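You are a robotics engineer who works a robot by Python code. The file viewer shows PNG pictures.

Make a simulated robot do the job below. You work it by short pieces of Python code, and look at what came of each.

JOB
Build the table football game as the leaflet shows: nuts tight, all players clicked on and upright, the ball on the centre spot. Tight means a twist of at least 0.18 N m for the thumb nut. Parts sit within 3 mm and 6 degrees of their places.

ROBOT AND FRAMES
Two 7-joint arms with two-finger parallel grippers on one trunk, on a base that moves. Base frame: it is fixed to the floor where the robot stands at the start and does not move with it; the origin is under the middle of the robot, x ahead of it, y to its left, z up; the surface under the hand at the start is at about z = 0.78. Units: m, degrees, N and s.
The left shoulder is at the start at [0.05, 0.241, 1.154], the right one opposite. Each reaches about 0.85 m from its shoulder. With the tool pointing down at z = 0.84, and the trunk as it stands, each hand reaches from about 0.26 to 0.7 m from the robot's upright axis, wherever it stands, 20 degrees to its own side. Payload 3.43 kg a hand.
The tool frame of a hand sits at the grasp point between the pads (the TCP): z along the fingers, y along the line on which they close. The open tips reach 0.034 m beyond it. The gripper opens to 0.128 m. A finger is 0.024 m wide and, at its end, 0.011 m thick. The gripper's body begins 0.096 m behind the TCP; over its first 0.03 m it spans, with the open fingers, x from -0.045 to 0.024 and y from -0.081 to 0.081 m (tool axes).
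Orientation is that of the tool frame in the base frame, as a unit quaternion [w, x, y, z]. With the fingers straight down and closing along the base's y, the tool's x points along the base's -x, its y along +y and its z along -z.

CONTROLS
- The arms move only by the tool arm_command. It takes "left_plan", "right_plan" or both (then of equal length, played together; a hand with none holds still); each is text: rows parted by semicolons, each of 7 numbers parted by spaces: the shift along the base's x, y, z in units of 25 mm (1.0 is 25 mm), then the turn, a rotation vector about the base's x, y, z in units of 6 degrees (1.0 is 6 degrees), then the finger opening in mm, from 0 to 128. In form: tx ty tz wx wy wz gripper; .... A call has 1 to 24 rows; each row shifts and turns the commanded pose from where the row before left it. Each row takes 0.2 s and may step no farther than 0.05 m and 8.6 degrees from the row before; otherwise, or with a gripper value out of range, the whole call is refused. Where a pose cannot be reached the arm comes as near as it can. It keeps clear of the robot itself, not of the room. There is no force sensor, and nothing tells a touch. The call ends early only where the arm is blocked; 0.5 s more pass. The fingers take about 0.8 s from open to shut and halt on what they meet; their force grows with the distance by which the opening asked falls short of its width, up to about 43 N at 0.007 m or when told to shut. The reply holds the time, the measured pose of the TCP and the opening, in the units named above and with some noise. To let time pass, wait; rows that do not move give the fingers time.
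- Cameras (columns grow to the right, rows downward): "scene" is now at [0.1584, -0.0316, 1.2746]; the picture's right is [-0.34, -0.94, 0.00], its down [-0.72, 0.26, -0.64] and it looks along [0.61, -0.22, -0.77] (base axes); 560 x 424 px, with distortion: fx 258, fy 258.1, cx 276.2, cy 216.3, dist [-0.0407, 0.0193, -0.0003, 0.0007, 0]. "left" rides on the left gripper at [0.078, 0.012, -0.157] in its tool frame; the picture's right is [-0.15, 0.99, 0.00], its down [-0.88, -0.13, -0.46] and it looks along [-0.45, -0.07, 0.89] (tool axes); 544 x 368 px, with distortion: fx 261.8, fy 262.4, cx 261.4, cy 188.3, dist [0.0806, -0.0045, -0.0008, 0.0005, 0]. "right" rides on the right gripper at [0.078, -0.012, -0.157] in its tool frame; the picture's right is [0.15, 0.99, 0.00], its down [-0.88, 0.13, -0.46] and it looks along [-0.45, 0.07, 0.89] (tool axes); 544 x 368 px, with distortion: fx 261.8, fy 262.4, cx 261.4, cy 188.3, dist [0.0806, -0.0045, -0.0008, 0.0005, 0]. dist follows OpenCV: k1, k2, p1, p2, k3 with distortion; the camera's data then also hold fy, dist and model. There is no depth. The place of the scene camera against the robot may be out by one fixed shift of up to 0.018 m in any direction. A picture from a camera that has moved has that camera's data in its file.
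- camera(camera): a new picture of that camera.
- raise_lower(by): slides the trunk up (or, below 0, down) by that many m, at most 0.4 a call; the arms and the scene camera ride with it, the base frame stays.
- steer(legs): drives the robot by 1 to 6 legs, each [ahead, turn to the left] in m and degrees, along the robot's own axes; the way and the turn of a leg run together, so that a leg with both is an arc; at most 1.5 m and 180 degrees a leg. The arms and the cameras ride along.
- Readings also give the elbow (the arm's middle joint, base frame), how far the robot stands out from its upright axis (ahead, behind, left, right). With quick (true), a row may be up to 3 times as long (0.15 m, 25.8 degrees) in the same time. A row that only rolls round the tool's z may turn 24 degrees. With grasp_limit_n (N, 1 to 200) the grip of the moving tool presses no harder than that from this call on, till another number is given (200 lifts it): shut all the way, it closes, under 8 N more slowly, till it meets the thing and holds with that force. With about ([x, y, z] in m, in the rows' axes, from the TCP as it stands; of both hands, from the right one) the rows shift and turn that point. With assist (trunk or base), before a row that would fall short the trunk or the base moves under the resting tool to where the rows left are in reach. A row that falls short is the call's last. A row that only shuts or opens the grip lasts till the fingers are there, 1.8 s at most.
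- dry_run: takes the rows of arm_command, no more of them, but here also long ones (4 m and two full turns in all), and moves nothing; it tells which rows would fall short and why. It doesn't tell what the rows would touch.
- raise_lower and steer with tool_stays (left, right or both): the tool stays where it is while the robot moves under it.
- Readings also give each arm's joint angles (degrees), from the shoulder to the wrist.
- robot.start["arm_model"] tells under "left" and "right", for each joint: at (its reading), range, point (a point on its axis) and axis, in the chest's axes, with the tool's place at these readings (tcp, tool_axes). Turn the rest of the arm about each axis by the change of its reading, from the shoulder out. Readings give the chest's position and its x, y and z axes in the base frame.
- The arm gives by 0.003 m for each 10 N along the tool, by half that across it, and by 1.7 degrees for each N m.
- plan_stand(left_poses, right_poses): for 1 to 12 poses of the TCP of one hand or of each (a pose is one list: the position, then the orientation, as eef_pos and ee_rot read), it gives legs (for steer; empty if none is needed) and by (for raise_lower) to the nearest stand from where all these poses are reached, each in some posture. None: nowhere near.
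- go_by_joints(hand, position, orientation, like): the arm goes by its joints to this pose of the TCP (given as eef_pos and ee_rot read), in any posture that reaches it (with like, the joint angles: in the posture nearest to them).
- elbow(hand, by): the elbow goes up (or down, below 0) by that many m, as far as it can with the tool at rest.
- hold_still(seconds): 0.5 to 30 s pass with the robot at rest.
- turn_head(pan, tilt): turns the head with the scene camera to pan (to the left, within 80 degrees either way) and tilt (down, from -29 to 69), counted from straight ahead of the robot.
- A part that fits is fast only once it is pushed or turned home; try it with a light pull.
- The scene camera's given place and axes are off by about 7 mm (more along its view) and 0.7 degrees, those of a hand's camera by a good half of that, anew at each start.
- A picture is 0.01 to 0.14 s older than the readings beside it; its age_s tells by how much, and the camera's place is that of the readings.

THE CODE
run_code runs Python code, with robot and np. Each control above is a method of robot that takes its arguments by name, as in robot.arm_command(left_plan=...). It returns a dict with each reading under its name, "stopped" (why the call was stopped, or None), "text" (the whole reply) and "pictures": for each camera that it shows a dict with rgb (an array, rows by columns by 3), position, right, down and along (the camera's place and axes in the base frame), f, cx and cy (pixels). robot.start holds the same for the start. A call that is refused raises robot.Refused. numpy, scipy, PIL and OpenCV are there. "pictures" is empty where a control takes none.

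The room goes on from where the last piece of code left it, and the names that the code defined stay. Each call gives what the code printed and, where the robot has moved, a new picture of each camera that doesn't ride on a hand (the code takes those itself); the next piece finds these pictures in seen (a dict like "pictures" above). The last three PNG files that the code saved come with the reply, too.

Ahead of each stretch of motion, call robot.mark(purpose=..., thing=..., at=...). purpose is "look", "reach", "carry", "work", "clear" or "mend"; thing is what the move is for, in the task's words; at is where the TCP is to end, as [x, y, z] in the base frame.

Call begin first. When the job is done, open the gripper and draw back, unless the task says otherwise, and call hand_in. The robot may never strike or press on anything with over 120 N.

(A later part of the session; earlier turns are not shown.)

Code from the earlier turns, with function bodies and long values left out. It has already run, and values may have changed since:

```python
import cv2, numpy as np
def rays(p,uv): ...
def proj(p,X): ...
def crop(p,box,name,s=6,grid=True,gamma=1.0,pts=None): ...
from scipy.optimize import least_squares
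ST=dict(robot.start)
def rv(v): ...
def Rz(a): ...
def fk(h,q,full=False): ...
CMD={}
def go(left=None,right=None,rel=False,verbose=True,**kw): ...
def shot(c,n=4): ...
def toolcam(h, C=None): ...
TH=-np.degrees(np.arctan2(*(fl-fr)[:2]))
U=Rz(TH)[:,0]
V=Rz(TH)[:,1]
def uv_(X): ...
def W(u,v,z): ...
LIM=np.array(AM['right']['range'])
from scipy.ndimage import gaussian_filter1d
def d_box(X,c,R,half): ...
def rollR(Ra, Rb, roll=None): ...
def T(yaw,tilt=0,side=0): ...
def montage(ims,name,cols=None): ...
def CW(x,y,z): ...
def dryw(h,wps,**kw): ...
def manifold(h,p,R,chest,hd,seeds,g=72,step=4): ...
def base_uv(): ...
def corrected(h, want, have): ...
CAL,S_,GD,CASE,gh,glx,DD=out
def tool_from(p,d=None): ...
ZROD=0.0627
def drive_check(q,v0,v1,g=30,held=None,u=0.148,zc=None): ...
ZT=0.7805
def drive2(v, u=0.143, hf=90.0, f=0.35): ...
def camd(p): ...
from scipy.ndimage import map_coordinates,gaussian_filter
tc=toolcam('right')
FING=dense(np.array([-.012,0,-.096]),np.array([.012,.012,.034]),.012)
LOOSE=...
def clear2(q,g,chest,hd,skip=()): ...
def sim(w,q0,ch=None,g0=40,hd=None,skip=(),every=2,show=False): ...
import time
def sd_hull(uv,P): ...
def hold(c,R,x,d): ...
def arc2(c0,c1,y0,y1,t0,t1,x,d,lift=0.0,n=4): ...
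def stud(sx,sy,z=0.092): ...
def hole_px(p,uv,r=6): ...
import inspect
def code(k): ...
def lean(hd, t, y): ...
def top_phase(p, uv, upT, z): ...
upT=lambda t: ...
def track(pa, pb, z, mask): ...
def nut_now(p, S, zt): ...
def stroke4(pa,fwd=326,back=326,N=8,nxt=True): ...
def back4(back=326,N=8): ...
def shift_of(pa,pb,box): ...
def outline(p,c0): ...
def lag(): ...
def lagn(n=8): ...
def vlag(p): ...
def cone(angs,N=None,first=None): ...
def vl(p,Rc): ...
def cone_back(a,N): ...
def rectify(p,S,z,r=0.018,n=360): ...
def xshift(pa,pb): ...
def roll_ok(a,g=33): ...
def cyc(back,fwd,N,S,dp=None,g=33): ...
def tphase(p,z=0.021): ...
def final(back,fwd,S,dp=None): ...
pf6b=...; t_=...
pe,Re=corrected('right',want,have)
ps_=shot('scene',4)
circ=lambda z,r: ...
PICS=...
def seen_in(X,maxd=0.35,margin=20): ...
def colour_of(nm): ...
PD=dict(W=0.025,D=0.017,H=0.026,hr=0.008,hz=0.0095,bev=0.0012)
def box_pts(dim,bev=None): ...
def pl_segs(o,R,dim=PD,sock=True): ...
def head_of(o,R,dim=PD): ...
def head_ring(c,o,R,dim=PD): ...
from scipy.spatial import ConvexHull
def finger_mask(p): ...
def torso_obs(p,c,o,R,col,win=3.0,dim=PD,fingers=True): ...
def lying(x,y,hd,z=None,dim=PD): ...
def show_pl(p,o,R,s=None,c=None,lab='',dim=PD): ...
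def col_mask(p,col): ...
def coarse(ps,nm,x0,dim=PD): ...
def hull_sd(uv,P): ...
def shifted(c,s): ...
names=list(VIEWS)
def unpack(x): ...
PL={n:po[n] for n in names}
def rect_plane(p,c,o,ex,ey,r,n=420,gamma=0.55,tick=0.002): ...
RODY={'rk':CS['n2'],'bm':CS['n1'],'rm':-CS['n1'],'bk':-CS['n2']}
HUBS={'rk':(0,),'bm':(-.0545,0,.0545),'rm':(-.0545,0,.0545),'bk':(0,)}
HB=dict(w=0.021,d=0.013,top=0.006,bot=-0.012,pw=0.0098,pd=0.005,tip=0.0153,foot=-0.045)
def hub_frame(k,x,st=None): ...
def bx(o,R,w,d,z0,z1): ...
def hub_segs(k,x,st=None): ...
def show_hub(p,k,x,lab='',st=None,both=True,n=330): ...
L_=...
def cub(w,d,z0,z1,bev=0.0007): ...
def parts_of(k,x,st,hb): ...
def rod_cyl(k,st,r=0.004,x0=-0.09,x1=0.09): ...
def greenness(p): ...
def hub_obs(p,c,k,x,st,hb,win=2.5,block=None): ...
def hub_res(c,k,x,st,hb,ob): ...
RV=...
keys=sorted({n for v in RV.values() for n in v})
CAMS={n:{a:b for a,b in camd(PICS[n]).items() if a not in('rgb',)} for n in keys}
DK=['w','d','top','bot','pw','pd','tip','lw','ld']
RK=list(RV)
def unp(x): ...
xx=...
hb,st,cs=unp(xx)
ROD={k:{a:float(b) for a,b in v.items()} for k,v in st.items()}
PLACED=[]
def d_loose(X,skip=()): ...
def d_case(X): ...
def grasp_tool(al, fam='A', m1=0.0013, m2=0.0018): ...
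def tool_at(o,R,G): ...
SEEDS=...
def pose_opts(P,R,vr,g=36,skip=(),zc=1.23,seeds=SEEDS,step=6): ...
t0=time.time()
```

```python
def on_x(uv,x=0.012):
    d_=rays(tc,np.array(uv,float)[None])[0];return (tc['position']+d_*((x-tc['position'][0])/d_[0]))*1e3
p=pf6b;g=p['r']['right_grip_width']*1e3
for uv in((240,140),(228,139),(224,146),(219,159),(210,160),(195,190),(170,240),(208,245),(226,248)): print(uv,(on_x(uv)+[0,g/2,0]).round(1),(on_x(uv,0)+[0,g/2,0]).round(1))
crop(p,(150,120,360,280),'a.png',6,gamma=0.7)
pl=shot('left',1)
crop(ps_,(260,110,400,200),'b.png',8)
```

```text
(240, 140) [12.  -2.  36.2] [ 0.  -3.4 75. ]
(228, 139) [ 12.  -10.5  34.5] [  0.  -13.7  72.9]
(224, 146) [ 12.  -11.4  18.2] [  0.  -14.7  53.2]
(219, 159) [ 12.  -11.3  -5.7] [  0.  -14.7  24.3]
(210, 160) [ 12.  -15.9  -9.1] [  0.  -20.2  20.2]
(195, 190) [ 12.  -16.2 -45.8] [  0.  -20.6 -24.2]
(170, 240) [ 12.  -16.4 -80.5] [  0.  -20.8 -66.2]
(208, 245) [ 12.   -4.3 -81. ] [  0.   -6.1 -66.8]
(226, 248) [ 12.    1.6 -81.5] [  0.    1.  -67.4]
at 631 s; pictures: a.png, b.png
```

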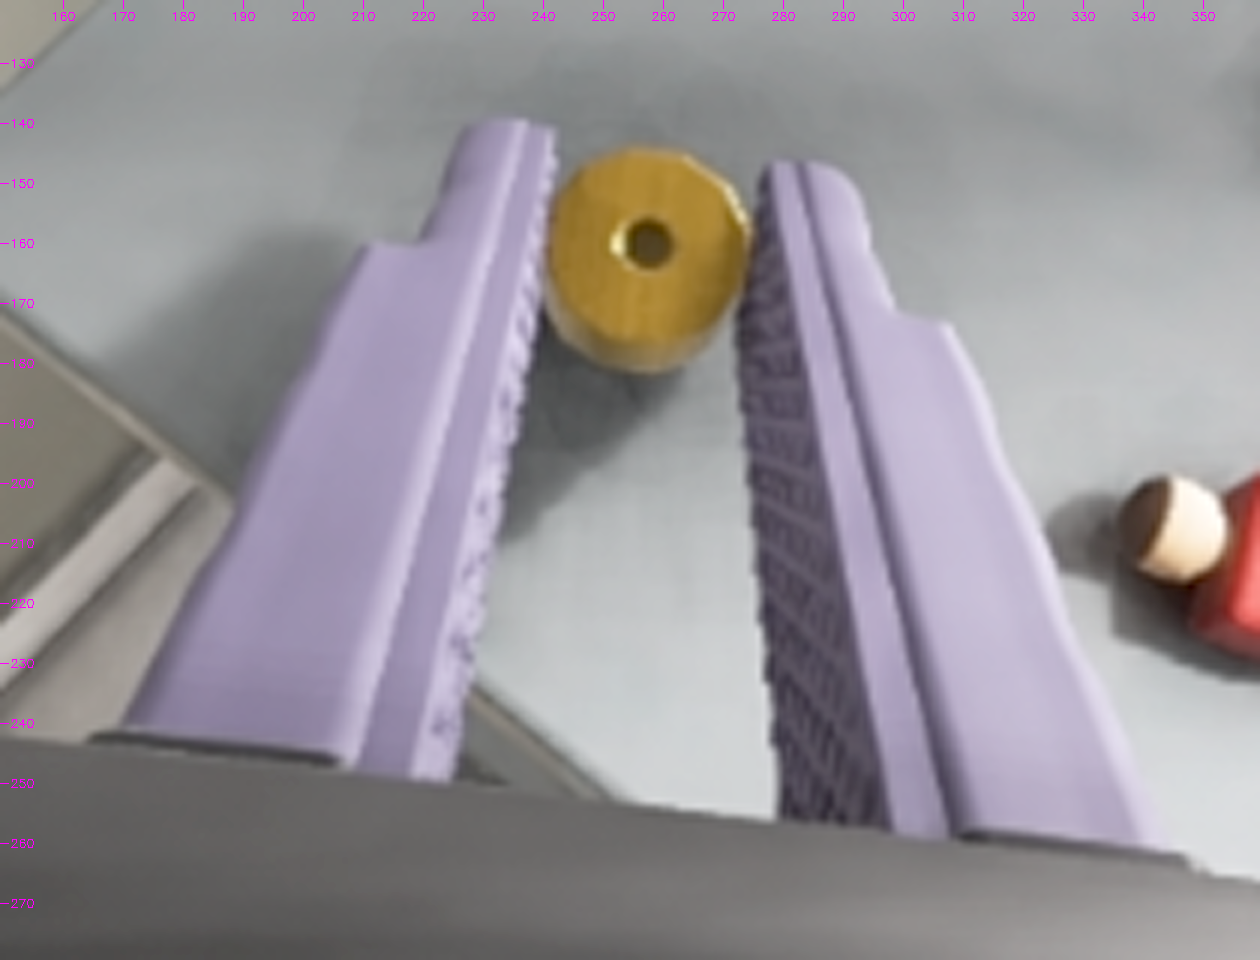

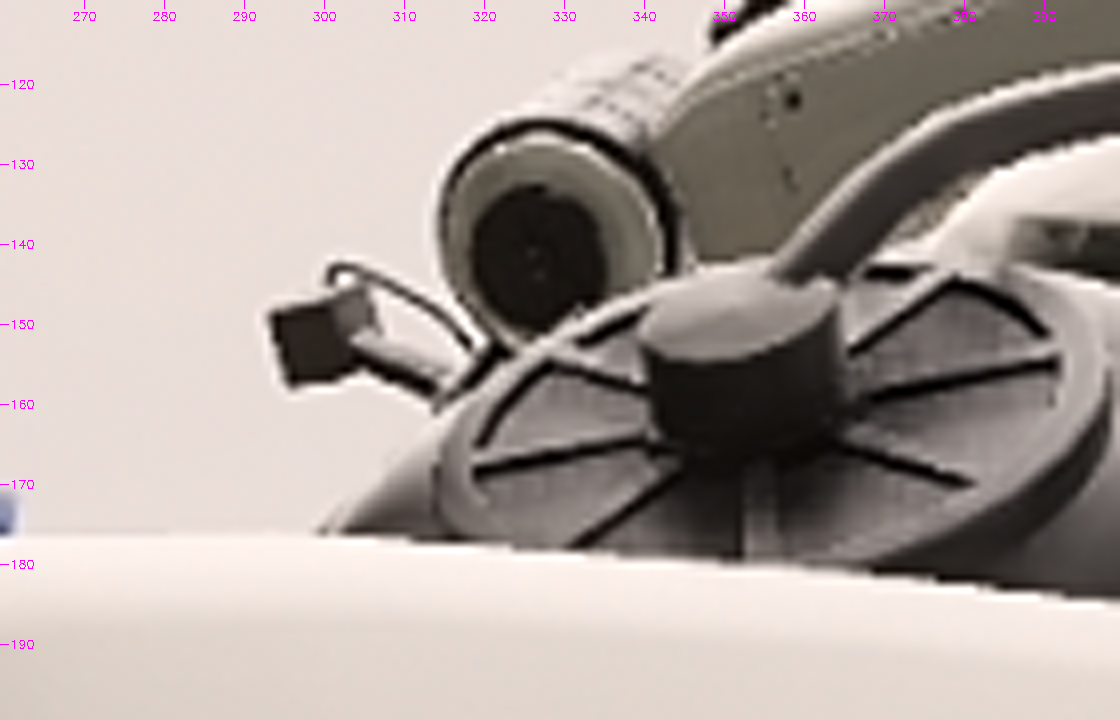

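```python
FING=np.array([[x,y*(0.0115 if z>-0.006 else 0.0168),z] for x in(-.012,0,.012) for y in(0,1) for z in list(np.linspace(-0.096,-0.007,9))+list(np.linspace(0.001,0.034,5))])
def slot(k,x,flip=False,st=None):
    # torso seated on its hub; chest toward +v unless flipped
    o,R=hub_frame(k,x,st);R=R@Rz(180) if flip else R;return o+R[:,2]*(HB['top']+PD['H']/2),R
def hdg(v): return float(np.degrees(np.arctan2(*uv_(v)[[1,0]])))
G=grasp_tool(45);P_,R_=tool_at(*slot('rk',0),G);print(uv_(R_[:,2]),uv_(R_[:,0]));P_,R_=tool_at(*slot('rk',0,True),G);print(uv_(R_[:,2]),uv_(R_[:,0]))
def rollto(R0,R1,pref):
    sw,ph=rollR(R0,R1,None);return min((ph+360*k for k in(-1,0,1)),key=lambda a:abs(a-pref))
def fmt(r): return 'err %.4f q %s lim %d@%d dq %d n %d '%(r['err'],r['q'].round(0),r['lim'].min(),r['lim'].argmin()+1,r['dq'],r['n'])+str({k:round(v,3) for k,v in r['c'].items() if v<0.06 and k!='ftable'})
q0=np.array(ST['right_joint angles'],float);Pn,Rn=CMD['right']
qh=sim([dict(p=Pn+[0,0,0.07]),dict(p=W(0.66,0.52,1.0),R=T(60,0),roll=-157)],q0,g0=38,every=2,show=True)['q']
for nm,k,x in(('yellow','rk',0),('blue1','bm',0),('red1','rm',0)):
  for vr in(0.27,0.15,0.05):
    for al in(35,):
      ch=W(0.143,vr,1.23);o,R=PL[nm];G=grasp_tool(al);Pp,Rp=tool_at(o,R,G);f=hdg(R[:,2])+180
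      ra=sim([dict(p=hold(o+[0,0,0.09],T(f,10),0,0),R=T(f,10)),dict(p=Pp+[0,0,0.02],R=Rp),dict(p=Pp)],qh,ch,g0=36,skip=(nm,),every=1);print(nm,vr,al,'pick ',fmt(ra))
      Pq,Rq=tool_at(*slot(k,x,True),G)
      for rl in(180,-180):
        rb=sim([dict(p=Pp+[0,0,0.04]),dict(p=Pp+[0,0,0.12]+0.06*V+0.03*U),dict(p=Pq+[0,0,0.06],R=Rq,roll=rollto(Rp,Rq,rl)),dict(p=Pq)],ra['q'],ch,g0=21,skip=(nm,),every=1);print('        place',rl,fmt(rb))
```

```text
[ 0.0214 -0.6569 -0.7536] [ 0.0246 -0.7532  0.6573]
[-0.0246  0.7532 -0.6573] [-0.0214  0.6569  0.7536]
 rows 22 err 0.0000 q [ 74. 114. -78. 120.  94. -84.  36.] lim [95.  2. 44. 20. 69. 31. 12.] dq 7 {'fcase': 0.011, 'frods': 0.045}
yellow 0.27 35 pick  err 0.0671 q [  71.  135. -146.  137.  -20.   -5.   59.] lim 0@4 dq 51 n 11 {'leaf': 0.027, 'frods': 0.029, 'floose': 0.014}
        place 180 err 0.1333 q [ -7. 102. -68. 104.  99.  44. 172.] lim 0@7 dq 48 n 29 {'leaf': 0.027, 'case': 0.009, 'fcase': -0.009, 'rods': 0.032, 'frods': -0.002, 'floose': 0.028}
        place -180 err 0.0277 q [ 143.  135. -134.   77.  -69.   46.  -70.] lim 0@4 dq 48 n 27 {'leaf': -0.04, 'case': 0.03, 'fcase': 0.034, 'rods': 0.055, 'frods': 0.004, 'floose': 0.028}
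yellow 0.15 35 pick  err 0.0102 q [  77.  105. -145.  135.  -19.  -26.   80.] lim 0@4 dq 33 n 11 {'leaf': 0.017, 'floose': 0.012}
        place 180 err 0.1123 q [ -6.  92. -42.  92.  98.  17. 172.] lim 0@7 dq 32 n 30 {'leaf': 0.022, 'case': 0.028, 'fcase': -0.01, 'rods': 0.047, 'frods': 0.003, 'floose': 0.022}
        place -180 err 0.0000 q [  88.   83. -142.   64.   49.   31. -130.] lim 0@4 dq 26 n 27 {'leaf': 0.022, 'case': 0.03, 'fcase': 0.034, 'rods': 0.055, 'frods': 0.004, 'floose': 0.022}
yellow 0.05 35 pick  err 0.0000 q [  53.   90. -106.  127.    5.  -28.   73.] lim 11@4 dq 22 n 11 {'leaf': 0.011, 'floose': 0.012}
        place 180 err 0.0000 q [ 39.  66. -58.  40. 161. -30.  94.] lim 2@5 dq 17 n 30 {'leaf': 0.02, 'case': 0.03, 'fcase': 0.034, 'rods': 0.055, 'frods': 0.004, 'floose': 0.022}
        place -180 err 0.1108 q [  32.   80.  -63.   80.   76.    1. -172.] lim 0@7 dq 55 n 27 {'leaf': 0.0, 'case': 0.039, 'fcase': -0.0, 'rods': 0.052, 'frods': 0.023, 'floose': 0.022}
blue1 0.27 35 pick  err 0.0448 q [  75.  139. -146.  140.  -17.  -19.   74.] lim 0@4 dq 39 n 9 {'leaf': 0.027, 'frods': 0.011, 'floose': 0.027}
        place 180 err 0.1439 q [-13. 105. -80. 108.  96.  62. 172.] lim 0@4 dq 34 n 27 {'leaf': 0.036, 'case': 0.01, 'fcase': -0.008, 'rods': 0.034, 'frods': 0.001, 'floose': 0.045}
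        place -180 err 0.0298 q [  20.  103. -102.   80. -113.  -54.   29.] lim 0@4 dq 34 n 29 {'leaf': 0.036, 'case': 0.034, 'fcase': 0.034, 'rods': 0.06, 'frods': 0.005, 'floose': 0.045}
blue1 0.15 35 pick  err 0.0000 q [  68.   98. -136.  136.  -19.  -45.  105.] lim 1@4 dq 25 n 9 {'leaf': 0.025, 'frods': 0.051, 'floose': 0.009}
        place 180 err 0.0178 q [ 114.  113. -140.   79.  158.  -27.   91.] lim 0@4 dq 18 n 28 {'leaf': 0.035, 'case': 0.048, 'fcase': 0.034, 'frods': 0.021, 'floose': 0.022}
        place -180 err 0.0000 q [ 106.  104. -145.   74.   11.   27. -113.] lim 0@4 dq 36 n 29 {'leaf': 0.035, 'case': 0.034, 'fcase': 0.034, 'rods': 0.06, 'frods': 0.005, 'floose': 0.023}
blue1 0.05 35 pick  err 0.0000 q [  51.   87. -103.  127.    5.  -45.   94.] lim 13@4 dq 20 n 10 {'leaf': 0.014, 'frods': 0.051, 'floose': 0.009}
        place 180 err 0.0561 q [ 112.   99. -141.   78.  164.  -20.   97.] lim 0@5 dq 23 n 28 {'leaf': 0.026, 'case': 0.056, 'fcase': 0.034, 'frods': 0.043, 'floose': 0.022}
        place -180 err 0.0913 q [ -6.  79. -23.  61. -11.  25. -92.] lim 0@7 dq 73 n 29 {'leaf': 0.027, 'case': 0.034, 'fcase': 0.034, 'rods': 0.06, 'frods': 0.005, 'floose': 0.023}
red1 0.27 35 pick  err 0.0000 q [  77.  103. -138.  131.  -10.  -30.   87.] lim 7@4 dq 25 n 9 {'rods': 0.027, 'frods': 0.046, 'floose': 0.023}
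        place 180 err 0.1491 q [ -8. 104. -97. 108.  91.  69. 172.] lim 0@7 dq 17 n 28 {'leaf': 0.011, 'case': -0.001, 'fcase': -0.01, 'rods': 0.043, 'frods': -0.006, 'floose': 0.035}
        place -180 err 0.0000 q [ 105.  138. -126.   79.  -32.   48.  -96.] lim 7@4 dq 17 n 28 {'leaf': 0.017, 'case': 0.024, 'fcase': 0.034, 'rods': 0.049, 'frods': 0.005, 'floose': 0.035}
red1 0.15 35 pick  err 0.0000 q [ 51.  86. -98. 118.  17. -32.  75.] lim 23@4 dq 20 n 10 {'rods': 0.027, 'frods': 0.046, 'floose': 0.023}
        place 180 err 0.0000 q [ 105.  121. -134.   79.  160.  -33.   85.] lim 4@5 dq 13 n 28 {'leaf': 0.043, 'case': 0.024, 'fcase': 0.035, 'rods': 0.049, 'frods': 0.005, 'floose': 0.035}
        place -180 err 0.1865 q [  45.  104. -111.   79.   49.   40. -140.] lim 0@7 dq 67 n 28 {'leaf': 0.006, 'case': 0.024, 'fcase': 0.034, 'rods': 0.049, 'frods': 0.005, 'floose': 0.035}
red1 0.05 35 pick  err 0.0000 q [ 51.  73. -86. 101.  39. -34.  54.] lim 24@4 dq 13 n 12 {'leaf': 0.028, 'rods': 0.027, 'frods': 0.046, 'floose': 0.023}
        place 180 err 0.0189 q [ 108.  108. -138.   77.  162.  -25.   93.] lim 1@5 dq 15 n 28 {'leaf': 0.039, 'case': 0.039, 'fcase': 0.035, 'rods': 0.049, 'frods': 0.021, 'floose': 0.035}
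        place -180 err 0.1407 q [  30.   96.  -85.   73.   40.   31. -127.] lim 0@7 dq 95 n 28 {'leaf': 0.039, 'case': 0.024, 'fcase': 0.034, 'rods': 0.049, 'frods': 0.005, 'floose': 0.035}
at 631 s; pictures: none, as the robot has not moved
```

```python
SLOTS=[('rk',0),('bk',0),('bm',0.0545),('bm',-0.0545),('rm',0.0545),('rm',-0.0545)]
qv=sim([dict(p=W(0.50,0.50,0.90),R=T(80,0))],qh,g0=38,every=5)['q']
t0=time.time()
for f,al in((20,48),(35,48),(55,48),(80,48)):
    o,R=lying(0.475,0.70,f+180);G=grasp_tool(al);Pp,Rp=tool_at(o,R,G)
    ra=sim([dict(p=hold(o+[0,0,0.05],T(f,0),0,0),R=T(f,0)),dict(p=hold(o,T(f,0),0,0.004))]+arc2(o,o,f,f,0,al,0,0.0,0.002,n=3),qv,g0=30,every=2);print(f,al,'pick ',fmt(ra))
    for k,x in SLOTS:
        Pq,Rq=tool_at(*slot(k,x,True),G)
        rb=sim([dict(p=Pp+[0,0,0.04]),dict(p=W(0.62,0.62,0.97),R=T((f-90)/2+10,5)),dict(p=Pq+[0,0,0.06],R=Rq),dict(p=Pq)],ra['q'],g0=21,every=2);print('      ',k,x,fmt(rb))
print(time.time()-t0)
```

```text
20 48 pick  err 0.0000 q [  63.   35. -107.  102.   34. -107.  150.] lim 3@4 dq 8 n 16 {'floose': 0.044}
       rk 0 err 0.0000 q [ 106.  112. -132.   80.  137.  -29.  113.] lim 5@6 dq 10 n 21 {'case': 0.056, 'fcase': 0.037, 'frods': 0.007, 'floose': 0.05}
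       bk 0 err 0.0000 q [  95.  140. -112.   88.  110.  -57.  117.] lim 5@6 dq 8 n 20 {'fcase': 0.022, 'frods': 0.009, 'floose': 0.05}
       bm 0.0545 err 0.0000 q [ 111.  120. -128.   68.  134.  -46.  104.] lim 5@6 dq 8 n 21 {'case': 0.058, 'fcase': 0.02, 'frods': 0.008, 'floose': 0.05}
       bm -0.0545 err 0.0000 q [ 102.  132. -124.   99.  117.  -33.  123.] lim 5@6 dq 8 n 21 {'leaf': 0.039, 'case': 0.058, 'fcase': 0.019, 'frods': 0.008, 'floose': 0.05}
       rm 0.0545 err 0.0000 q [ 109.  130. -120.   68.  127.  -56.  101.] lim 5@6 dq 8 n 21 {'leaf': 0.045, 'case': 0.049, 'fcase': 0.017, 'frods': 0.008, 'floose': 0.05}
       rm -0.0545 err 0.0000 q [ 102.  145. -119.   99.  116.  -45.  115.] lim 1@2 dq 8 n 21 {'leaf': 0.024, 'case': 0.049, 'fcase': 0.022, 'frods': 0.008, 'floose': 0.05}
35 48 pick  err 0.0000 q [  59.   42. -107.  111.   20. -103.  140.] lim 3@4 dq 10 n 14 {'floose': 0.038}
       rk 0 err 0.0000 q [ 105.  112. -132.   80.  138.  -29.  112.] lim 9@6 dq 9 n 23 {'case': 0.056, 'fcase': 0.037, 'frods': 0.007, 'floose': 0.048}
       bk 0 err 0.0000 q [  94.  140. -112.   88.  111.  -56.  117.] lim 5@2 dq 8 n 22 {'fcase': 0.022, 'frods': 0.009, 'floose': 0.048}
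       bm 0.0545 err 0.0000 q [ 110.  120. -128.   68.  136.  -46.  103.] lim 9@6 dq 8 n 23 {'case': 0.058, 'fcase': 0.02, 'frods': 0.008, 'floose': 0.048}
       bm -0.0545 err 0.0000 q [ 101.  132. -124.   99.  118.  -32.  122.] lim 9@6 dq 8 n 23 {'leaf': 0.041, 'case': 0.058, 'fcase': 0.019, 'frods': 0.008, 'floose': 0.048}
       rm 0.0545 err 0.0000 q [ 108.  129. -121.   68.  128.  -56.  100.] lim 9@6 dq 8 n 23 {'leaf': 0.047, 'case': 0.049, 'fcase': 0.017, 'frods': 0.008, 'floose': 0.048}
       rm -0.0545 err 0.0000 q [ 101.  145. -119.   99.  117.  -44.  114.] lim 1@2 dq 8 n 23 {'leaf': 0.025, 'case': 0.049, 'fcase': 0.022, 'frods': 0.008, 'floose': 0.048}
55 48 pick  err 0.0000 q [  52.   54. -105.  120.    1.  -91.  125.] lim 4@4 dq 12 n 13 {'table': 0.058, 'floose': 0.028}
       rk 0 err 0.0000 q [ 104.  111. -132.   80.  140.  -28.  111.] lim 10@4 dq 9 n 25 {'case': 0.056, 'fcase': 0.037, 'frods': 0.007, 'floose': 0.044}
       bk 0 err 0.0000 q [  92.  139. -113.   88.  113.  -55.  116.] lim 6@2 dq 9 n 24 {'fcase': 0.022, 'frods': 0.009, 'floose': 0.044}
       bm 0.0545 err 0.0000 q [ 109.  119. -128.   68.  137.  -45.  102.] lim 10@4 dq 9 n 25 {'case': 0.058, 'fcase': 0.02, 'frods': 0.008, 'floose': 0.044}
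       bm -0.0545 err 0.0000 q [ 100.  132. -124.   99.  119.  -32.  122.] lim 10@4 dq 9 n 25 {'leaf': 0.044, 'case': 0.058, 'fcase': 0.019, 'frods': 0.008, 'floose': 0.044}
       rm 0.0545 err 0.0000 q [ 107.  129. -121.   68.  130.  -55.  100.] lim 10@4 dq 9 n 25 {'leaf': 0.051, 'case': 0.049, 'fcase': 0.017, 'frods': 0.008, 'floose': 0.044}
       rm -0.0545 err 0.0000 q [ 100.  144. -120.   99.  118.  -43.  114.] lim 2@2 dq 9 n 25 {'leaf': 0.028, 'case': 0.049, 'fcase': 0.022, 'frods': 0.008, 'floose': 0.044}
80 48 pick  err 0.0000 q [ 42.  71. -99. 124. -15. -62. 109.] lim 4@4 dq 17 n 13 {'table': 0.052, 'floose': 0.031}
       rk 0 err 0.0000 q [ 100.  110. -130.   80.  144.  -27.  108.] lim 9@4 dq 11 n 27 {'case': 0.056, 'fcase': 0.037, 'frods': 0.007, 'floose': 0.046}
       bk 0 err 0.0000 q [  88.  138. -113.   88.  117.  -52.  115.] lim 6@2 dq 11 n 26 {'fcase': 0.022, 'frods': 0.009, 'floose': 0.046}
       bm 0.0545 err 0.0000 q [ 105.  118. -129.   68.  142.  -44.  100.] lim 9@4 dq 11 n 27 {'case': 0.058, 'fcase': 0.02, 'frods': 0.008, 'floose': 0.046}
       bm -0.0545 err 0.0000 q [  98.  130. -124.   99.  123.  -30.  119.] lim 9@4 dq 11 n 27 {'leaf': 0.051, 'case': 0.058, 'fcase': 0.019, 'frods': 0.008, 'floose': 0.046}
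       rm 0.0545 err 0.0000 q [ 104.  128. -122.   68.  135.  -53.   98.] lim 9@4 dq 11 n 27 {'leaf': 0.06, 'case': 0.049, 'fcase': 0.017, 'frods': 0.008, 'floose': 0.046}
       rm -0.0545 err 0.0000 q [  97.  143. -120.   99.  122.  -41.  112.] lim 3@2 dq 11 n 27 {'leaf': 0.034, 'case': 0.049, 'fcase': 0.022, 'frods': 0.008, 'floose': 0.046}
4.228844881057739
at 631 s; pictures: none, as the robot has not moved
```

```python
def elbow_at(q,ch): return uv_(Rz(TH+90)@fk('right',q,True)[2][3]+ch)
t0=time.time();f,al=45,52;G=grasp_tool(al);oS,RS=lying(0.475,0.70,f+180);Pp,Rp=tool_at(oS,RS,G)
for vr in(0.27,0.21,0.16):
    ch=W(0.143,vr,1.23);print('==== vr',vr)
    for nm,t in(('yellow',0),('yellow',-15),('green',-35),('blue1',0),('blue2',0),('red1',0),('red2',0),('red3',0)):
        o,R=PL[nm];f0=hdg(R[:,2])+180;R0=T(f0,t)
        ra=sim([dict(p=hold(o+[0,0,0.08],R0,0,0.0),R=R0),dict(p=hold(o,R0,0,0.002))],qh,ch,g0=34,skip=(nm,),every=2);print(nm,t,'f0 %.0f'%f0,fmt(ra),elbow_at(ra['q'],ch).round(2))
    ra=sim([dict(p=hold(oS+[0,0,0.05],T(f,0),0,0),R=T(f,0)),dict(p=hold(oS,T(f,0),0,0.004))],qh,ch,g0=30,every=9)
    ra=sim(arc2(oS,oS,f,f,0,al,0,0.0,0.002,n=3),ra['q'],ch,g0=30,every=2);print('spot',fmt(ra),elbow_at(ra['q'],ch).round(2))
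    for k,x in SLOTS:
        Pq,Rq=tool_at(*slot(k,x,True),G)
        rb=sim([dict(p=Pp+[0,0,0.04]),dict(p=W(0.62,0.62,0.97),R=T(-12,5)),dict(p=Pq+[0,0,0.06],R=Rq),dict(p=Pq)],ra['q'],ch,g0=21,every=2);print('      ',k,x,fmt(rb),elbow_at(rb['q'],ch).round(2))
print(time.time()-t0)
```

```text
==== vr 0.27
yellow 0 f0 106 err 0.0584 q [  89.  103. -147.  144.   38.  -60.   39.] lim 0@4 dq 27 n 9 {'leaf': 0.002, 'frods': 0.033, 'floose': 0.009} [0.69 0.26 1.21]
yellow -15 f0 106 err 0.0262 q [  95.   82. -147.  138.   60.  -68.   47.] lim 0@3 dq 34 n 9 {'frods': 0.056, 'floose': 0.012} [0.69 0.38 1.22]
green -35 f0 94 err 0.0000 q [  55.  104. -118.  125.   71.  -68.   22.] lim 8@4 dq 6 n 9 {'fleaf': 0.039, 'case': 0.026, 'fcase': 0.057, 'rods': 0.016, 'frods': 0.06} [0.69 0.27 1.25]
blue1 0 f0 82 err 0.0239 q [  96.  114. -142.  138.   50.  -63.   42.] lim 2@4 dq 24 n 7 {'leaf': 0.044, 'rods': 0.059, 'frods': 0.028, 'floose': 0.013} [0.67 0.21 1.2 ]
blue2 0 f0 77 err 0.0000 q [  62.  101. -107.  128.   64.  -53.   48.] lim 10@4 dq 7 n 6 {'rods': 0.059, 'frods': 0.006, 'floose': 0.039} [0.69 0.28 1.24]
red1 0 f0 92 err 0.0000 q [ 60.  86. -95. 119.  69. -61.  37.] lim 17@4 dq 6 n 7 {'frods': 0.059, 'floose': 0.019} [0.69 0.36 1.21]
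red2 0 f0 181 err 0.0000 q [ 61.  79. -91. 106.  76. -64. -61.] lim 23@4 dq 6 n 18 {'frods': 0.025, 'floose': 0.018} [0.69 0.39 1.19]
red3 0 f0 287 err 0.1589 q [  74.   82. -103.   93.   89.  -61.  172.] lim 0@7 dq 34 n 20 {'case': 0.038, 'fcase': 0.024, 'frods': -0.01, 'floose': 0.014} [0.69 0.38 1.21]
spot err 0.0000 q [  52.   45. -105.  114.    5. -102.  132.] lim 13@6 dq 10 n 8 {'floose': 0.03} [0.59 0.5  1.08]
       rk 0 err 0.0000 q [  92.  107. -124.   81.  140.  -27.  116.] lim 11@6 dq 9 n 24 {'fcase': 0.037, 'frods': 0.008, 'floose': 0.045} [0.69 0.25 1.22]
       bk 0 err 0.0000 q [  87.  136. -112.   90.  112.  -53.  121.] lim 9@2 dq 9 n 23 {'fcase': 0.023, 'frods': 0.009, 'floose': 0.045} [0.61 0.11 1.23]
       bm 0.0545 err 0.0000 q [ 100.  115. -126.   70.  139.  -43.  106.] lim 11@6 dq 9 n 24 {'fcase': 0.02, 'frods': 0.009, 'floose': 0.045} [0.67 0.21 1.2 ]
       bm -0.0545 err 0.0000 q [  92.  127. -121.  100.  118.  -29.  128.] lim 11@6 dq 9 n 24 {'fcase': 0.019, 'frods': 0.009, 'floose': 0.045} [0.64 0.15 1.21]
       rm 0.0545 err 0.0000 q [ 101.  126. -120.   70.  131.  -52.  103.] lim 11@6 dq 9 n 24 {'case': 0.056, 'fcase': 0.017, 'frods': 0.009, 'floose': 0.045} [0.65 0.16 1.19]
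       rm -0.0545 err 0.0000 q [  94.  140. -119.  101.  117.  -40.  119.] lim 5@2 dq 9 n 24 {'leaf': 0.048, 'case': 0.056, 'fcase': 0.022, 'frods': 0.009, 'floose': 0.045} [0.6 0.1 1.2]
==== vr 0.21
yellow 0 f0 106 err 0.0139 q [  95.   91. -143.  139.   49.  -61.   42.] lim 0@4 dq 23 n 9 {'floose': 0.012} [0.69 0.27 1.21]
yellow -15 f0 106 err 0.0000 q [ 55.  79. -95. 130.  67. -77.  39.] lim 5@4 dq 6 n 9 {'floose': 0.012} [0.68 0.32 1.18]
green -35 f0 94 err 0.0000 q [  53.   97. -108.  120.   78.  -74.   22.] lim 14@4 dq 5 n 9 {'fleaf': 0.039, 'case': 0.026, 'fcase': 0.058, 'rods': 0.016, 'frods': 0.06} [0.69 0.24 1.24]
blue1 0 f0 82 err 0.0000 q [  60.   96. -105.  132.   59.  -56.   53.] lim 5@4 dq 7 n 7 {'rods': 0.059, 'frods': 0.047, 'floose': 0.013} [0.69 0.25 1.23]
blue2 0 f0 77 err 0.0000 q [ 61.  92. -99. 120.  70. -57.  47.] lim 17@4 dq 6 n 6 {'rods': 0.059, 'frods': 0.006, 'floose': 0.039} [0.69 0.27 1.22]
red1 0 f0 92 err 0.0000 q [ 61.  77. -90. 108.  74. -65.  33.] lim 22@4 dq 7 n 8 {'frods': 0.059, 'floose': 0.019} [0.68 0.34 1.19]
red2 0 f0 181 err 0.0000 q [ 62.  70. -87.  94.  79. -68. -65.] lim 24@4 dq 7 n 18 {'frods': 0.025, 'floose': 0.018} [0.67 0.37 1.17]
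red3 0 f0 287 err 0.1502 q [ 66.  62. -82.  74.  85. -76. 172.] lim 0@7 dq 10 n 20 {'fcase': 0.051, 'frods': 0.013, 'floose': 0.035} [0.65 0.41 1.17]
spot err 0.0000 q [  57.   42. -103.  105.   10.  -95.  128.] lim 20@6 dq 10 n 8 {'floose': 0.03} [0.58 0.46 1.09]
       rk 0 err 0.0000 q [  73.   95. -110.   74.  151.  -25.  114.] lim 12@5 dq 11 n 24 {'fcase': 0.037, 'frods': 0.008, 'floose': 0.045} [0.69 0.25 1.23]
       bk 0 err 0.0000 q [  82.  127. -111.   90.  114.  -48.  128.] lim 17@2 dq 8 n 23 {'fcase': 0.023, 'frods': 0.009, 'floose': 0.045} [0.64 0.09 1.25]
       bm 0.0545 err 0.0000 q [  89.  103. -124.   66.  154.  -37.  102.] lim 9@5 dq 9 n 24 {'fcase': 0.02, 'frods': 0.009, 'floose': 0.045} [0.69 0.21 1.22]
       bm -0.0545 err 0.0000 q [  84.  114. -118.   97.  123.  -22.  132.] lim 17@6 dq 8 n 24 {'fcase': 0.019, 'frods': 0.009, 'floose': 0.045} [0.67 0.15 1.23]
       rm 0.0545 err 0.0000 q [  95.  116. -123.   69.  139.  -45.  105.] lim 17@6 dq 8 n 24 {'case': 0.056, 'fcase': 0.017, 'frods': 0.009, 'floose': 0.045} [0.67 0.14 1.21]
       rm -0.0545 err 0.0000 q [  89.  129. -119.  100.  119.  -31.  126.] lim 16@2 dq 8 n 24 {'case': 0.056, 'fcase': 0.022, 'frods': 0.009, 'floose': 0.045} [0.64 0.08 1.22]
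==== vr 0.16
yellow 0 f0 106 err 0.0000 q [ 57.  85. -99. 132.  58. -63.  39.] lim 4@4 dq 6 n 9 {'floose': 0.012} [0.69 0.25 1.2 ]
yellow -15 f0 106 err 0.0000 q [ 57.  73. -92. 121.  72. -80.  35.] lim 13@4 dq 7 n 9 {'floose': 0.012} [0.67 0.3  1.17]
green -35 f0 94 err 0.0000 q [  53.   91. -101.  114.   82.  -79.   21.] lim 19@4 dq 5 n 9 {'fleaf': 0.039, 'case': 0.026, 'fcase': 0.056, 'rods': 0.016, 'frods': 0.06} [0.69 0.22 1.22]
blue1 0 f0 82 err 0.0000 q [ 60.  89. -98. 125.  65. -59.  50.] lim 12@4 dq 5 n 7 {'rods': 0.059, 'frods': 0.047, 'floose': 0.013} [0.69 0.23 1.22]
blue2 0 f0 77 err 0.0000 q [ 61.  85. -94. 112.  74. -61.  44.] lim 22@4 dq 6 n 7 {'rods': 0.059, 'frods': 0.006, 'floose': 0.039} [0.69 0.25 1.21]
red1 0 f0 92 err 0.0000 q [ 62.  70. -87.  97.  77. -68.  29.] lim 24@4 dq 8 n 8 {'frods': 0.059, 'floose': 0.019} [0.67 0.32 1.17]
red2 0 f0 181 err 0.0000 q [ 64.  62. -85.  81.  80. -70. -70.] lim 24@4 dq 8 n 18 {'frods': 0.025, 'floose': 0.018} [0.65 0.36 1.16]
red3 0 f0 287 err 0.1247 q [ 67.  50. -80.  62.  82. -78. 172.] lim 0@7 dq 12 n 20 {'frods': 0.006, 'floose': 0.036} [0.61 0.41 1.15]
spot err 0.0000 q [  60.   38. -103.   95.   14.  -89.  124.] lim 26@6 dq 10 n 8 {'floose': 0.03} [0.56 0.43 1.1 ]
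       rk 0 err 0.0000 q [ 55.  87. -89.  66. 146. -27. 120.] lim 18@5 dq 11 n 24 {'fcase': 0.037, 'frods': 0.008, 'floose': 0.045} [0.69 0.24 1.21]
       bk 0 err 0.0000 q [  76.  119. -108.   89.  116.  -45.  133.] lim 23@6 dq 7 n 23 {'fcase': 0.023, 'frods': 0.009, 'floose': 0.045} [0.66 0.08 1.26]
       bm 0.0545 err 0.0000 q [  70.   94. -111.   60.  163.  -36.  101.] lim 0@5 dq 12 n 24 {'fcase': 0.02, 'frods': 0.009, 'floose': 0.045} [0.69 0.21 1.22]
       bm -0.0545 err 0.0000 q [  74.  105. -110.   92.  128.  -19.  134.] lim 17@7 dq 8 n 24 {'fcase': 0.019, 'frods': 0.009, 'floose': 0.045} [0.69 0.15 1.24]
       rm 0.0545 err 0.0000 q [  87.  107. -121.   67.  149.  -40.  104.] lim 15@5 dq 9 n 24 {'case': 0.056, 'fcase': 0.017, 'frods': 0.009, 'floose': 0.045} [0.69 0.13 1.22]
       rm -0.0545 err 0.0000 q [  82.  119. -116.   98.  122.  -26.  131.] lim 22@7 dq 7 n 24 {'case': 0.056, 'fcase': 0.022, 'frods': 0.009, 'floose': 0.045} [0.66 0.08 1.24]
6.09760594367981
at 631 s; pictures: none, as the robot has not moved
```

```python
def first_pose(o,R,t,m=0.0018):
    # tool that takes a lying player across the shoulders, lean t (negative: wrist toward its feet)
    R0=T(hdg(R[:,2])+180,t);tip=o+[0,0,-PD['D']/2+m+0.012*abs(np.sin(np.radians(t)))]+R0[:,2]*[1,1,0]*0.003;return tip-R0[:,2]*0.034,R0
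VR=0.19;u0,v0,_=base_uv();Pn,Rn=CMD['right']
o,R=PL['yellow'];P0,R0=first_pose(o,R,-12)
w=[dict(p=Pn+[0,0,0.05]),dict(p=W(0.66,0.46,0.99),R=T(-10,0),roll=-87),dict(p=P0+[0,0,0.12]+V*(v0-VR)+0.02*U,R=R0,roll=-116,g=34)]
r=sim(w,ST['right_joint angles'],g0=38,every=1);print(fmt(r),r['c']['leaf']);drive_check(r['q'],v0,VR,g=34)
r2=sim([dict(p=P0+[0,0,0.025]),dict(p=P0)],r['q'],W(0.143,VR,1.23),g0=34,every=1,skip=('yellow',));print(fmt(r2))
dryw('right',w)
```

```text
err 0.0000 q [ 66.  92. -82. 138.  85. -89.  31.] lim 3@2 dq 5 n 27 {'fcase': 0.01, 'frods': 0.044} 0.08931038473660902
   drive {'leaf': 0.125, 'table': 0.242, 'case': 0.202, 'wall': 0.371, 'fleaf': 0.208, 'ftable': 0.122}
err 0.0000 q [ 54.  79. -93. 129.  67. -75.  38.] lim 6@4 dq 6 n 4 {'floose': 0.012}
dry: every row is in reach
at 631 s; pictures: scene
```

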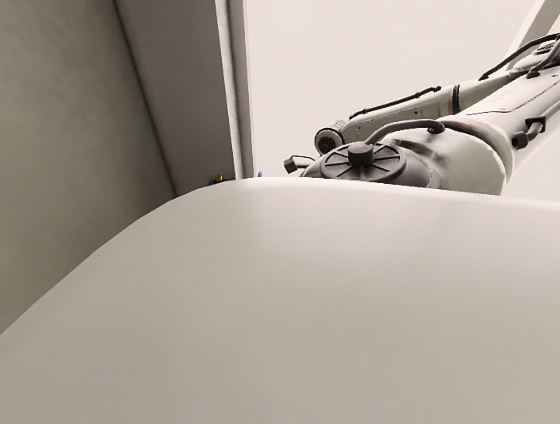

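```python
robot.mark(purpose='reach',thing='yellow goalkeeper',at=[float(v) for v in P0])
w[-1]['p']=P0+[0,0,0.10]+V*(v0-VR)+0.02*U
go(right=w,rel=True)
drive2(VR,0.143,90.1)
go(right=[dict(p=P0+[0,0,0.03],R=R0,n=4)])
def fit_pl(p,o,R,col,sig=(0.003,0.003,0.0008),srot=(0.3,0.3,6),c=None,win=4,it=3,verbose=True,fingers=True):
    # pose of a torso from its outline; priors along the world's axes for the shift, and about them for the turn
    c=c or camd(p);x=np.zeros(6);sg=np.r_[sig,np.radians(srot)];B=box_pts(PD)
    for i in range(it):
        P_=torso_obs(p,c,o+x[:3],rv(x[3:])@R,col,win if i==0 else 2,fingers=fingers)
        if len(P_)<6: print('too few edge points',len(P_));return o,R
        s=least_squares(lambda y:np.r_[sd_hull(proj(c,B@(rv(y[3:])@R).T+o+y[:3]),P_)/0.4,y/sg],x,x_scale=sg,loss='soft_l1');x=s.x
    if verbose: print('fit',col,'n',len(P_),'rms %.2f'%(0.4*np.sqrt(np.mean(s.fun[:-6]**2))),'shift',(uv_(x[:3])*1e3).round(2),'turn',np.degrees(x[3:]).round(1))
    return o+x[:3],rv(x[3:])@R
pk1=shot('right',5);o1,R1=fit_pl(pk1,o,R,'yellow');montage([show_pl(pk1,o,R),show_pl(pk1,o1,R1)],'a.png');crop(pk1,(0,0,544,368),'r.png',2)
```

```text
right p [0.6582 0.2641 0.918 ] grip 34.2 q [61.0, 91.1, -80.7, 137.5, 81.6, -86.6, 30.8] elbow [0.7709, 0.044, 1.225] chest 1.229 | err mm [ 0.1654 -0.0337 -0.2436] deg 0.63 rows 27 t 637.7
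drive [[-0.083, -0.156]] None [ 0.1419  0.1897 90.1201] t 639.0
right p [0.6073 0.1967 0.8476] grip 34.2 q [52.9, 82.3, -86.4, 132.6, 70.1, -79.1, 36.7] elbow [0.7456, 0.0031, 1.191] chest 1.228 | err mm [ 0.3425  1.5741 -0.6436] deg 0.35 rows 6 t 641.2
fit yellow n 46 rms 0.14 shift [-2.55 -2.35 10.22] turn [-0.1  0.   0.1]
at 641 s; pictures: scene, a.png, r.png
```

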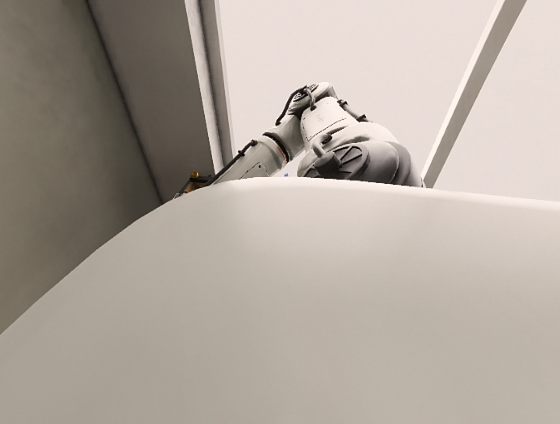

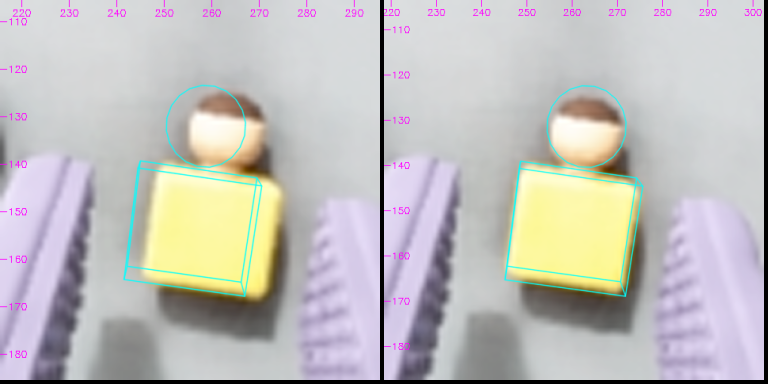

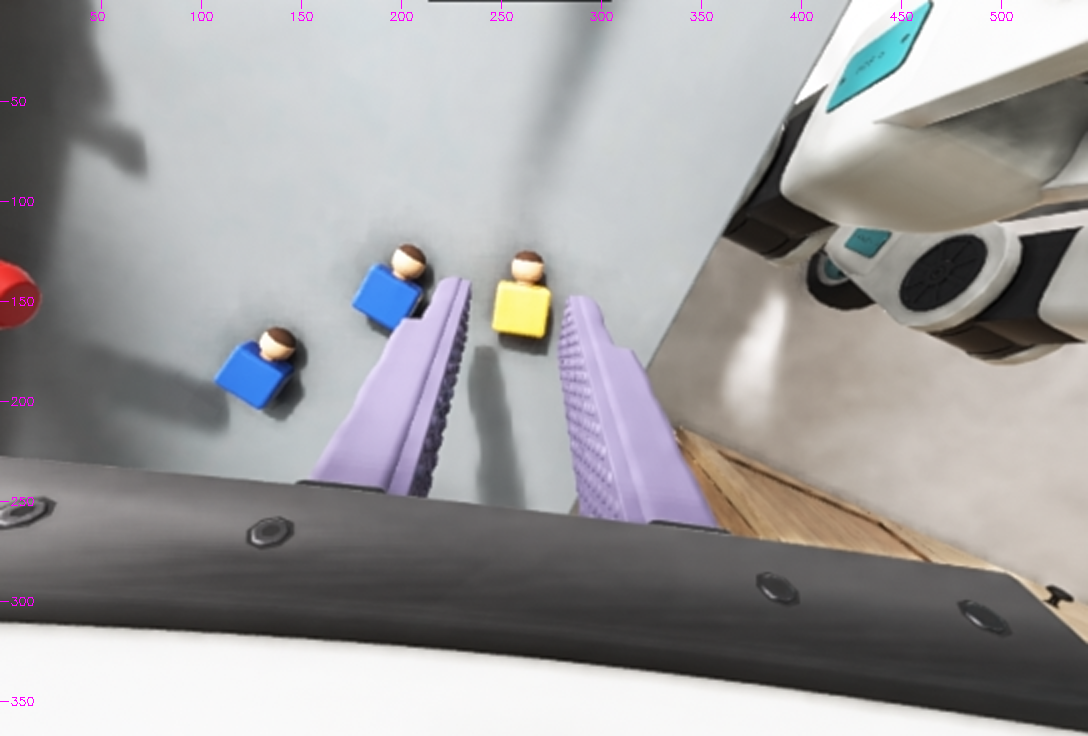

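```python
def rob(r): return np.sign(r)*np.sqrt(2*(np.sqrt(1+r*r)-1))
def fit_pl(p,o,R,col,sig=(0.003,0.003,0.0004),srot=(0.3,0.3,6),c=None,win=4,it=3,verbose=True,fingers=True,ax=None,sg_=0.3):
    # pose of a torso from its outline; priors along the axes ax (the world's) for the shift and the turn; the outline may be grown by blur
    c=c or camd(p);x=np.zeros(7);sg=np.r_[sig,np.radians(srot),sg_];B=box_pts(PD);A=np.eye(3) if ax is None else ax
    for i in range(it):
        P_=torso_obs(p,c,o+A@x[:3],rv(A@x[3:6])@R,col,win if i==0 else 2,fingers=fingers)
        if len(P_)<6: print('too few edge points',len(P_));return o,R
        s=least_squares(lambda y:np.r_[rob((sd_hull(proj(c,B@(rv(A@y[3:6])@R).T+o+A@y[:3]),P_)-y[6])/0.5),y/sg],x,x_scale=sg);x=s.x
    if verbose: print('fit',col,'n',len(P_),'rms %.2f'%(0.5*np.sqrt(np.mean(s.fun[:-7]**2))),'shift',((uv_(x[:3]) if ax is None else x[:3])*1e3).round(2),'turn',np.degrees(x[3:6]).round(1),'grow %.2f'%x[6])
    return o+A@x[:3],rv(A@x[3:6])@R
ims=[]
for nm in('blue2','blue1','yellow'):
    o1,R1=fit_pl(pk1,*PL[nm],colour_of(nm));ims.append(show_pl(pk1,o1,R1))
montage(ims,'a.png')
```

```text
fit blue n 21 rms 0.12 shift [-3.28 -0.72 -0.02] turn [-0.  -0.   0.2] grow 0.03
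fit blue n 20 rms 0.16 shift [-3.27 -0.54 -0.02] turn [0.  0.  0.1] grow -0.10
fit yellow n 46 rms 0.11 shift [-3.37 -1.17  0.07] turn [-0.   0.   0.1] grow 0.67
at 641 s; pictures: a.png
```

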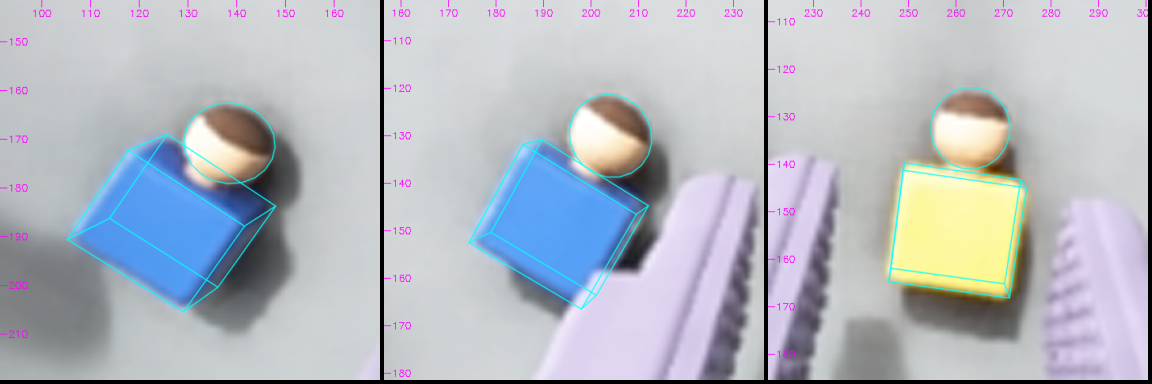

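```python
P0,R0=first_pose(o1,R1,-12);pe,Re=corrected('right',(P0,R0),tool_from(pk1))
go(right=[dict(p=pe+[0,0,0.012],R=Re,n=1.5,blend=0),dict(p=pe,g=31,n=2),dict(g=0,n=1,gnow=True)],rel=True,grasp_limit_n=15)
pk2=shot('right',5);t_,R_=tool_from(pk2);oG,RG=R0.T@(o1-P0),R0.T@R1
def in_tool(p,oG,RG,col,sig=(0.002,0.0004,0.0008),srot=(0.5,0.7,0.5),**kw):
    c=dict(tc);c['rgb']=p['rgb'];return fit_pl(p,oG,RG,col,sig,srot,c=c,ax=np.eye(3),**kw)
oG1,RG1=in_tool(pk2,oG,RG,'yellow');print(oG*1e3,oG1*1e3,uv_(t_+R_@oG1))
montage([show_pl(pk2,oG1,RG1,c=tc),crop(pk2,(215,115,305,200),None,4)],'a.png')
```

```text
Traceback (most recent call last):
  File "code307", line 1, in <module>
    P0,R0=first_pose(o1,R1,-12);pe,Re=corrected('right',(P0,R0),tool_from(pk1))
                                                                ~~~~~~~~~^^^^^
  File "code61", line 17, in tool_from
    c=cal(p,None,p.get('d') if d is None else d);t=toolcam(p['cam']);R=R_of(c)@R_of(t).T;return c['position']-R@t['position'],R
                                                   ~~~~~~~^^^^^^^^^^
  File "code12", line 16, in toolcam
    p=dict(L0 if h=='left' else R0);p['position']=np.array([0.078,0.012*s,-0.157]);p['right'],p['down'],p['along']=R.T
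ValueError: dictionary update sequence element #0 has length 3; 2 is required
at 641 s; pictures: none, as the robot has not moved
```

```python
_R0=dict(robot.start['pictures']['right']);_R0['cam']='right'
_sv=R0;R0=_R0;_tc=toolcam('right');R0=_sv
print([float(np.abs(_tc[k]-tc[k]).max()) for k in('position','right','down','along')])
_TC={'right':dict(tc)}
def toolcam(h): return dict(_TC[h])
used=set()
for n,fn in list(globals().items()):
    if inspect.isfunction(fn) and fn.__code__.co_filename.startswith('code'):
        def names(co): 
            s=set(co.co_names)
            for c_ in co.co_consts:
                if inspect.iscode(c_): s|=names(c_)
            return s
        used|={m for m in names(fn.__code__) if m in globals() and not callable(globals()[m]) and not inspect.ismodule(globals()[m])}
print(sorted(used))
```

```text
[0.0, 0.0, 0.0, 0.0]
['AM', 'BODY', 'CAL', 'CAMS', 'CASE', 'CH', 'CMD', 'CS', 'DK', 'EST', 'FING', 'FT', 'FUV', 'GD', 'GR', 'HB', 'LEAF', 'LIM', 'LOOSE', 'LW', 'NBR', 'NH', 'NR', 'NT', 'PD', 'PICS', 'PL', 'PLACED', 'P_', 'RD', 'RK', 'ROD', 'RODS', 'RODY', 'S4m', 'SEEDS', 'SG', 'ST', 'SY', 'TC', 'TH', 'U', 'V', 'ZROD', 'ZT', '_TC', 'c_', 'keys', 'la', 'lb', 'log', 'obs1', 'obs2', 'r_', 'robot', 'roll', 'sift', 'tc', 'x', 'zN', 'zt']
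at 641 s; pictures: none, as the robot has not moved
```

```python
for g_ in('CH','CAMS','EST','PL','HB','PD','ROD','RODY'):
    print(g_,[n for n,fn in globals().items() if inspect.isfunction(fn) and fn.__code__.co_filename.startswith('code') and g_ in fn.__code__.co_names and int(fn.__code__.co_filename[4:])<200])
P0,Rg0=first_pose(o1,R1,-12);pe,Re=corrected('right',(P0,Rg0),tool_from(pk1))
go(right=[dict(p=pe+[0,0,0.012],R=Re,n=1.5,blend=0),dict(p=pe,g=31,n=2),dict(g=0,n=1,gnow=True)],rel=True,grasp_limit_n=15)
pk2=shot('right',5);t_,R_=tool_from(pk2);oG,RG=Rg0.T@(o1-P0),Rg0.T@R1
def in_tool(p,oG,RG,col,sig=(0.002,0.0004,0.0008),srot=(0.5,0.7,0.5),**kw):
    c=dict(tc);c['rgb']=p['rgb'];return fit_pl(p,oG,RG,col,sig,srot,c=c,ax=np.eye(3),**kw)
oG1,RG1=in_tool(pk2,oG,RG,'yellow');print(oG*1e3,oG1*1e3,uv_(t_+R_@oG1))
montage([show_pl(pk2,oG1,RG1,c=tc),crop(pk2,(215,115,305,200),None,4)],'a.png')
```

```text
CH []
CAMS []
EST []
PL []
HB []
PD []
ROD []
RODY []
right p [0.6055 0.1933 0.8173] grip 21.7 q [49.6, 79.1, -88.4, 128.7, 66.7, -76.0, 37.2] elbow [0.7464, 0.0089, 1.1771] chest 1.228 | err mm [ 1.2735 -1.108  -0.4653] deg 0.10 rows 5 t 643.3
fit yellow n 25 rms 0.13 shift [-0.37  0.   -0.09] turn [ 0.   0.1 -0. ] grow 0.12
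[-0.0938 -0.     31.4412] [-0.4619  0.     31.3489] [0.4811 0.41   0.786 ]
at 643 s; pictures: scene, a.png
```

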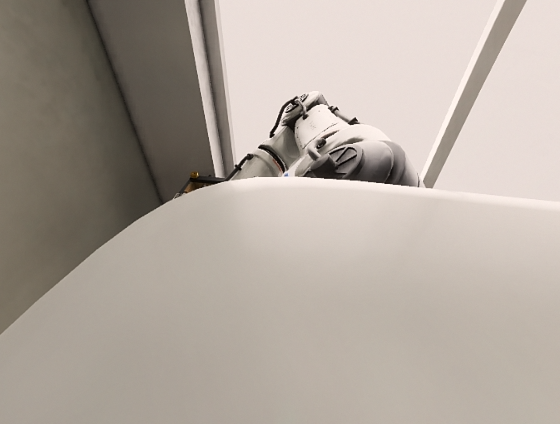

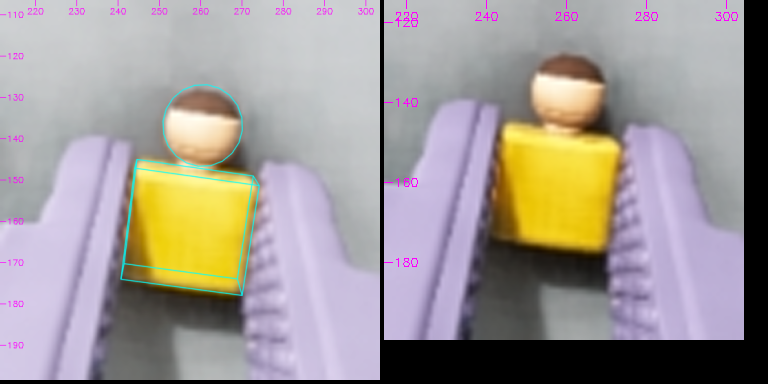

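```python
FS,AL=45,52;SPOT=(0.475,0.70);GT=grasp_tool(AL)
def lay_down(oG,RG,t,pic,skip,zc=0.7860,lift=0.04,pre=()):
    oS,RS=lying(*SPOT,FS+180,zc);Rs=T(FS,t);Ps=oS-Rs@oG;Pn,Rn=CMD['right'];off=Pn-tool_from(pic)[0] if pic is not None else np.zeros(3)
    w=list(pre) or [dict(p=Pn+[0,0,lift])]
    w+=[dict(p=Ps+off+[0,0,lift],R=Rs),dict(p=Ps+off+[0,0,0.008],v=0.03),dict(p=Ps+off,n=2)]
    r=sim(w,ST['right_joint angles'],g0=21,skip=skip,every=1);print(fmt(r));return w,r
w,r=lay_down(oG1,RG1,-12,pk2,('yellow',))
robot.mark(purpose='work',thing='yellow goalkeeper (turn it for an upright grasp)',at=[float(v) for v in w[-1]['p']])
go(right=w,rel=True);LOOSE.pop('yellow')
pk3=shot('right',4);t_,R_=tool_from(pk3);print(uv_(t_+R_@oG1),uv_(t_-CMD['right'][0])*1e3);in_tool(pk3,oG1,RG1,'yellow')
montage([crop(P_,(215,115,305,200),None,6) for P_ in(pk2,pk3)],'a.png')
```

```text
err 0.0000 q [ 63.  43. -76.  61.  86. -82.  60.] lim 13@4 dq 10 n 13 {'floose': 0.022}
right p [0.7176 0.46   0.8185] grip 21.7 q [63.5, 43.6, -76.7, 61.1, 86.3, -81.9, 60.1] elbow [0.7135, 0.1918, 1.1255] chest 1.228 | err mm [0.6532 0.2878 0.6675] deg 0.29 rows 13 t 646.3
[0.4756 0.7014 0.7873] [-0.0729  1.9771  0.2386]
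fit yellow n 25 rms 0.19 shift [-0.54 -0.    0.04] turn [-0.1 -0.1  0.4] grow -0.13
at 646 s; pictures: scene, a.png
```

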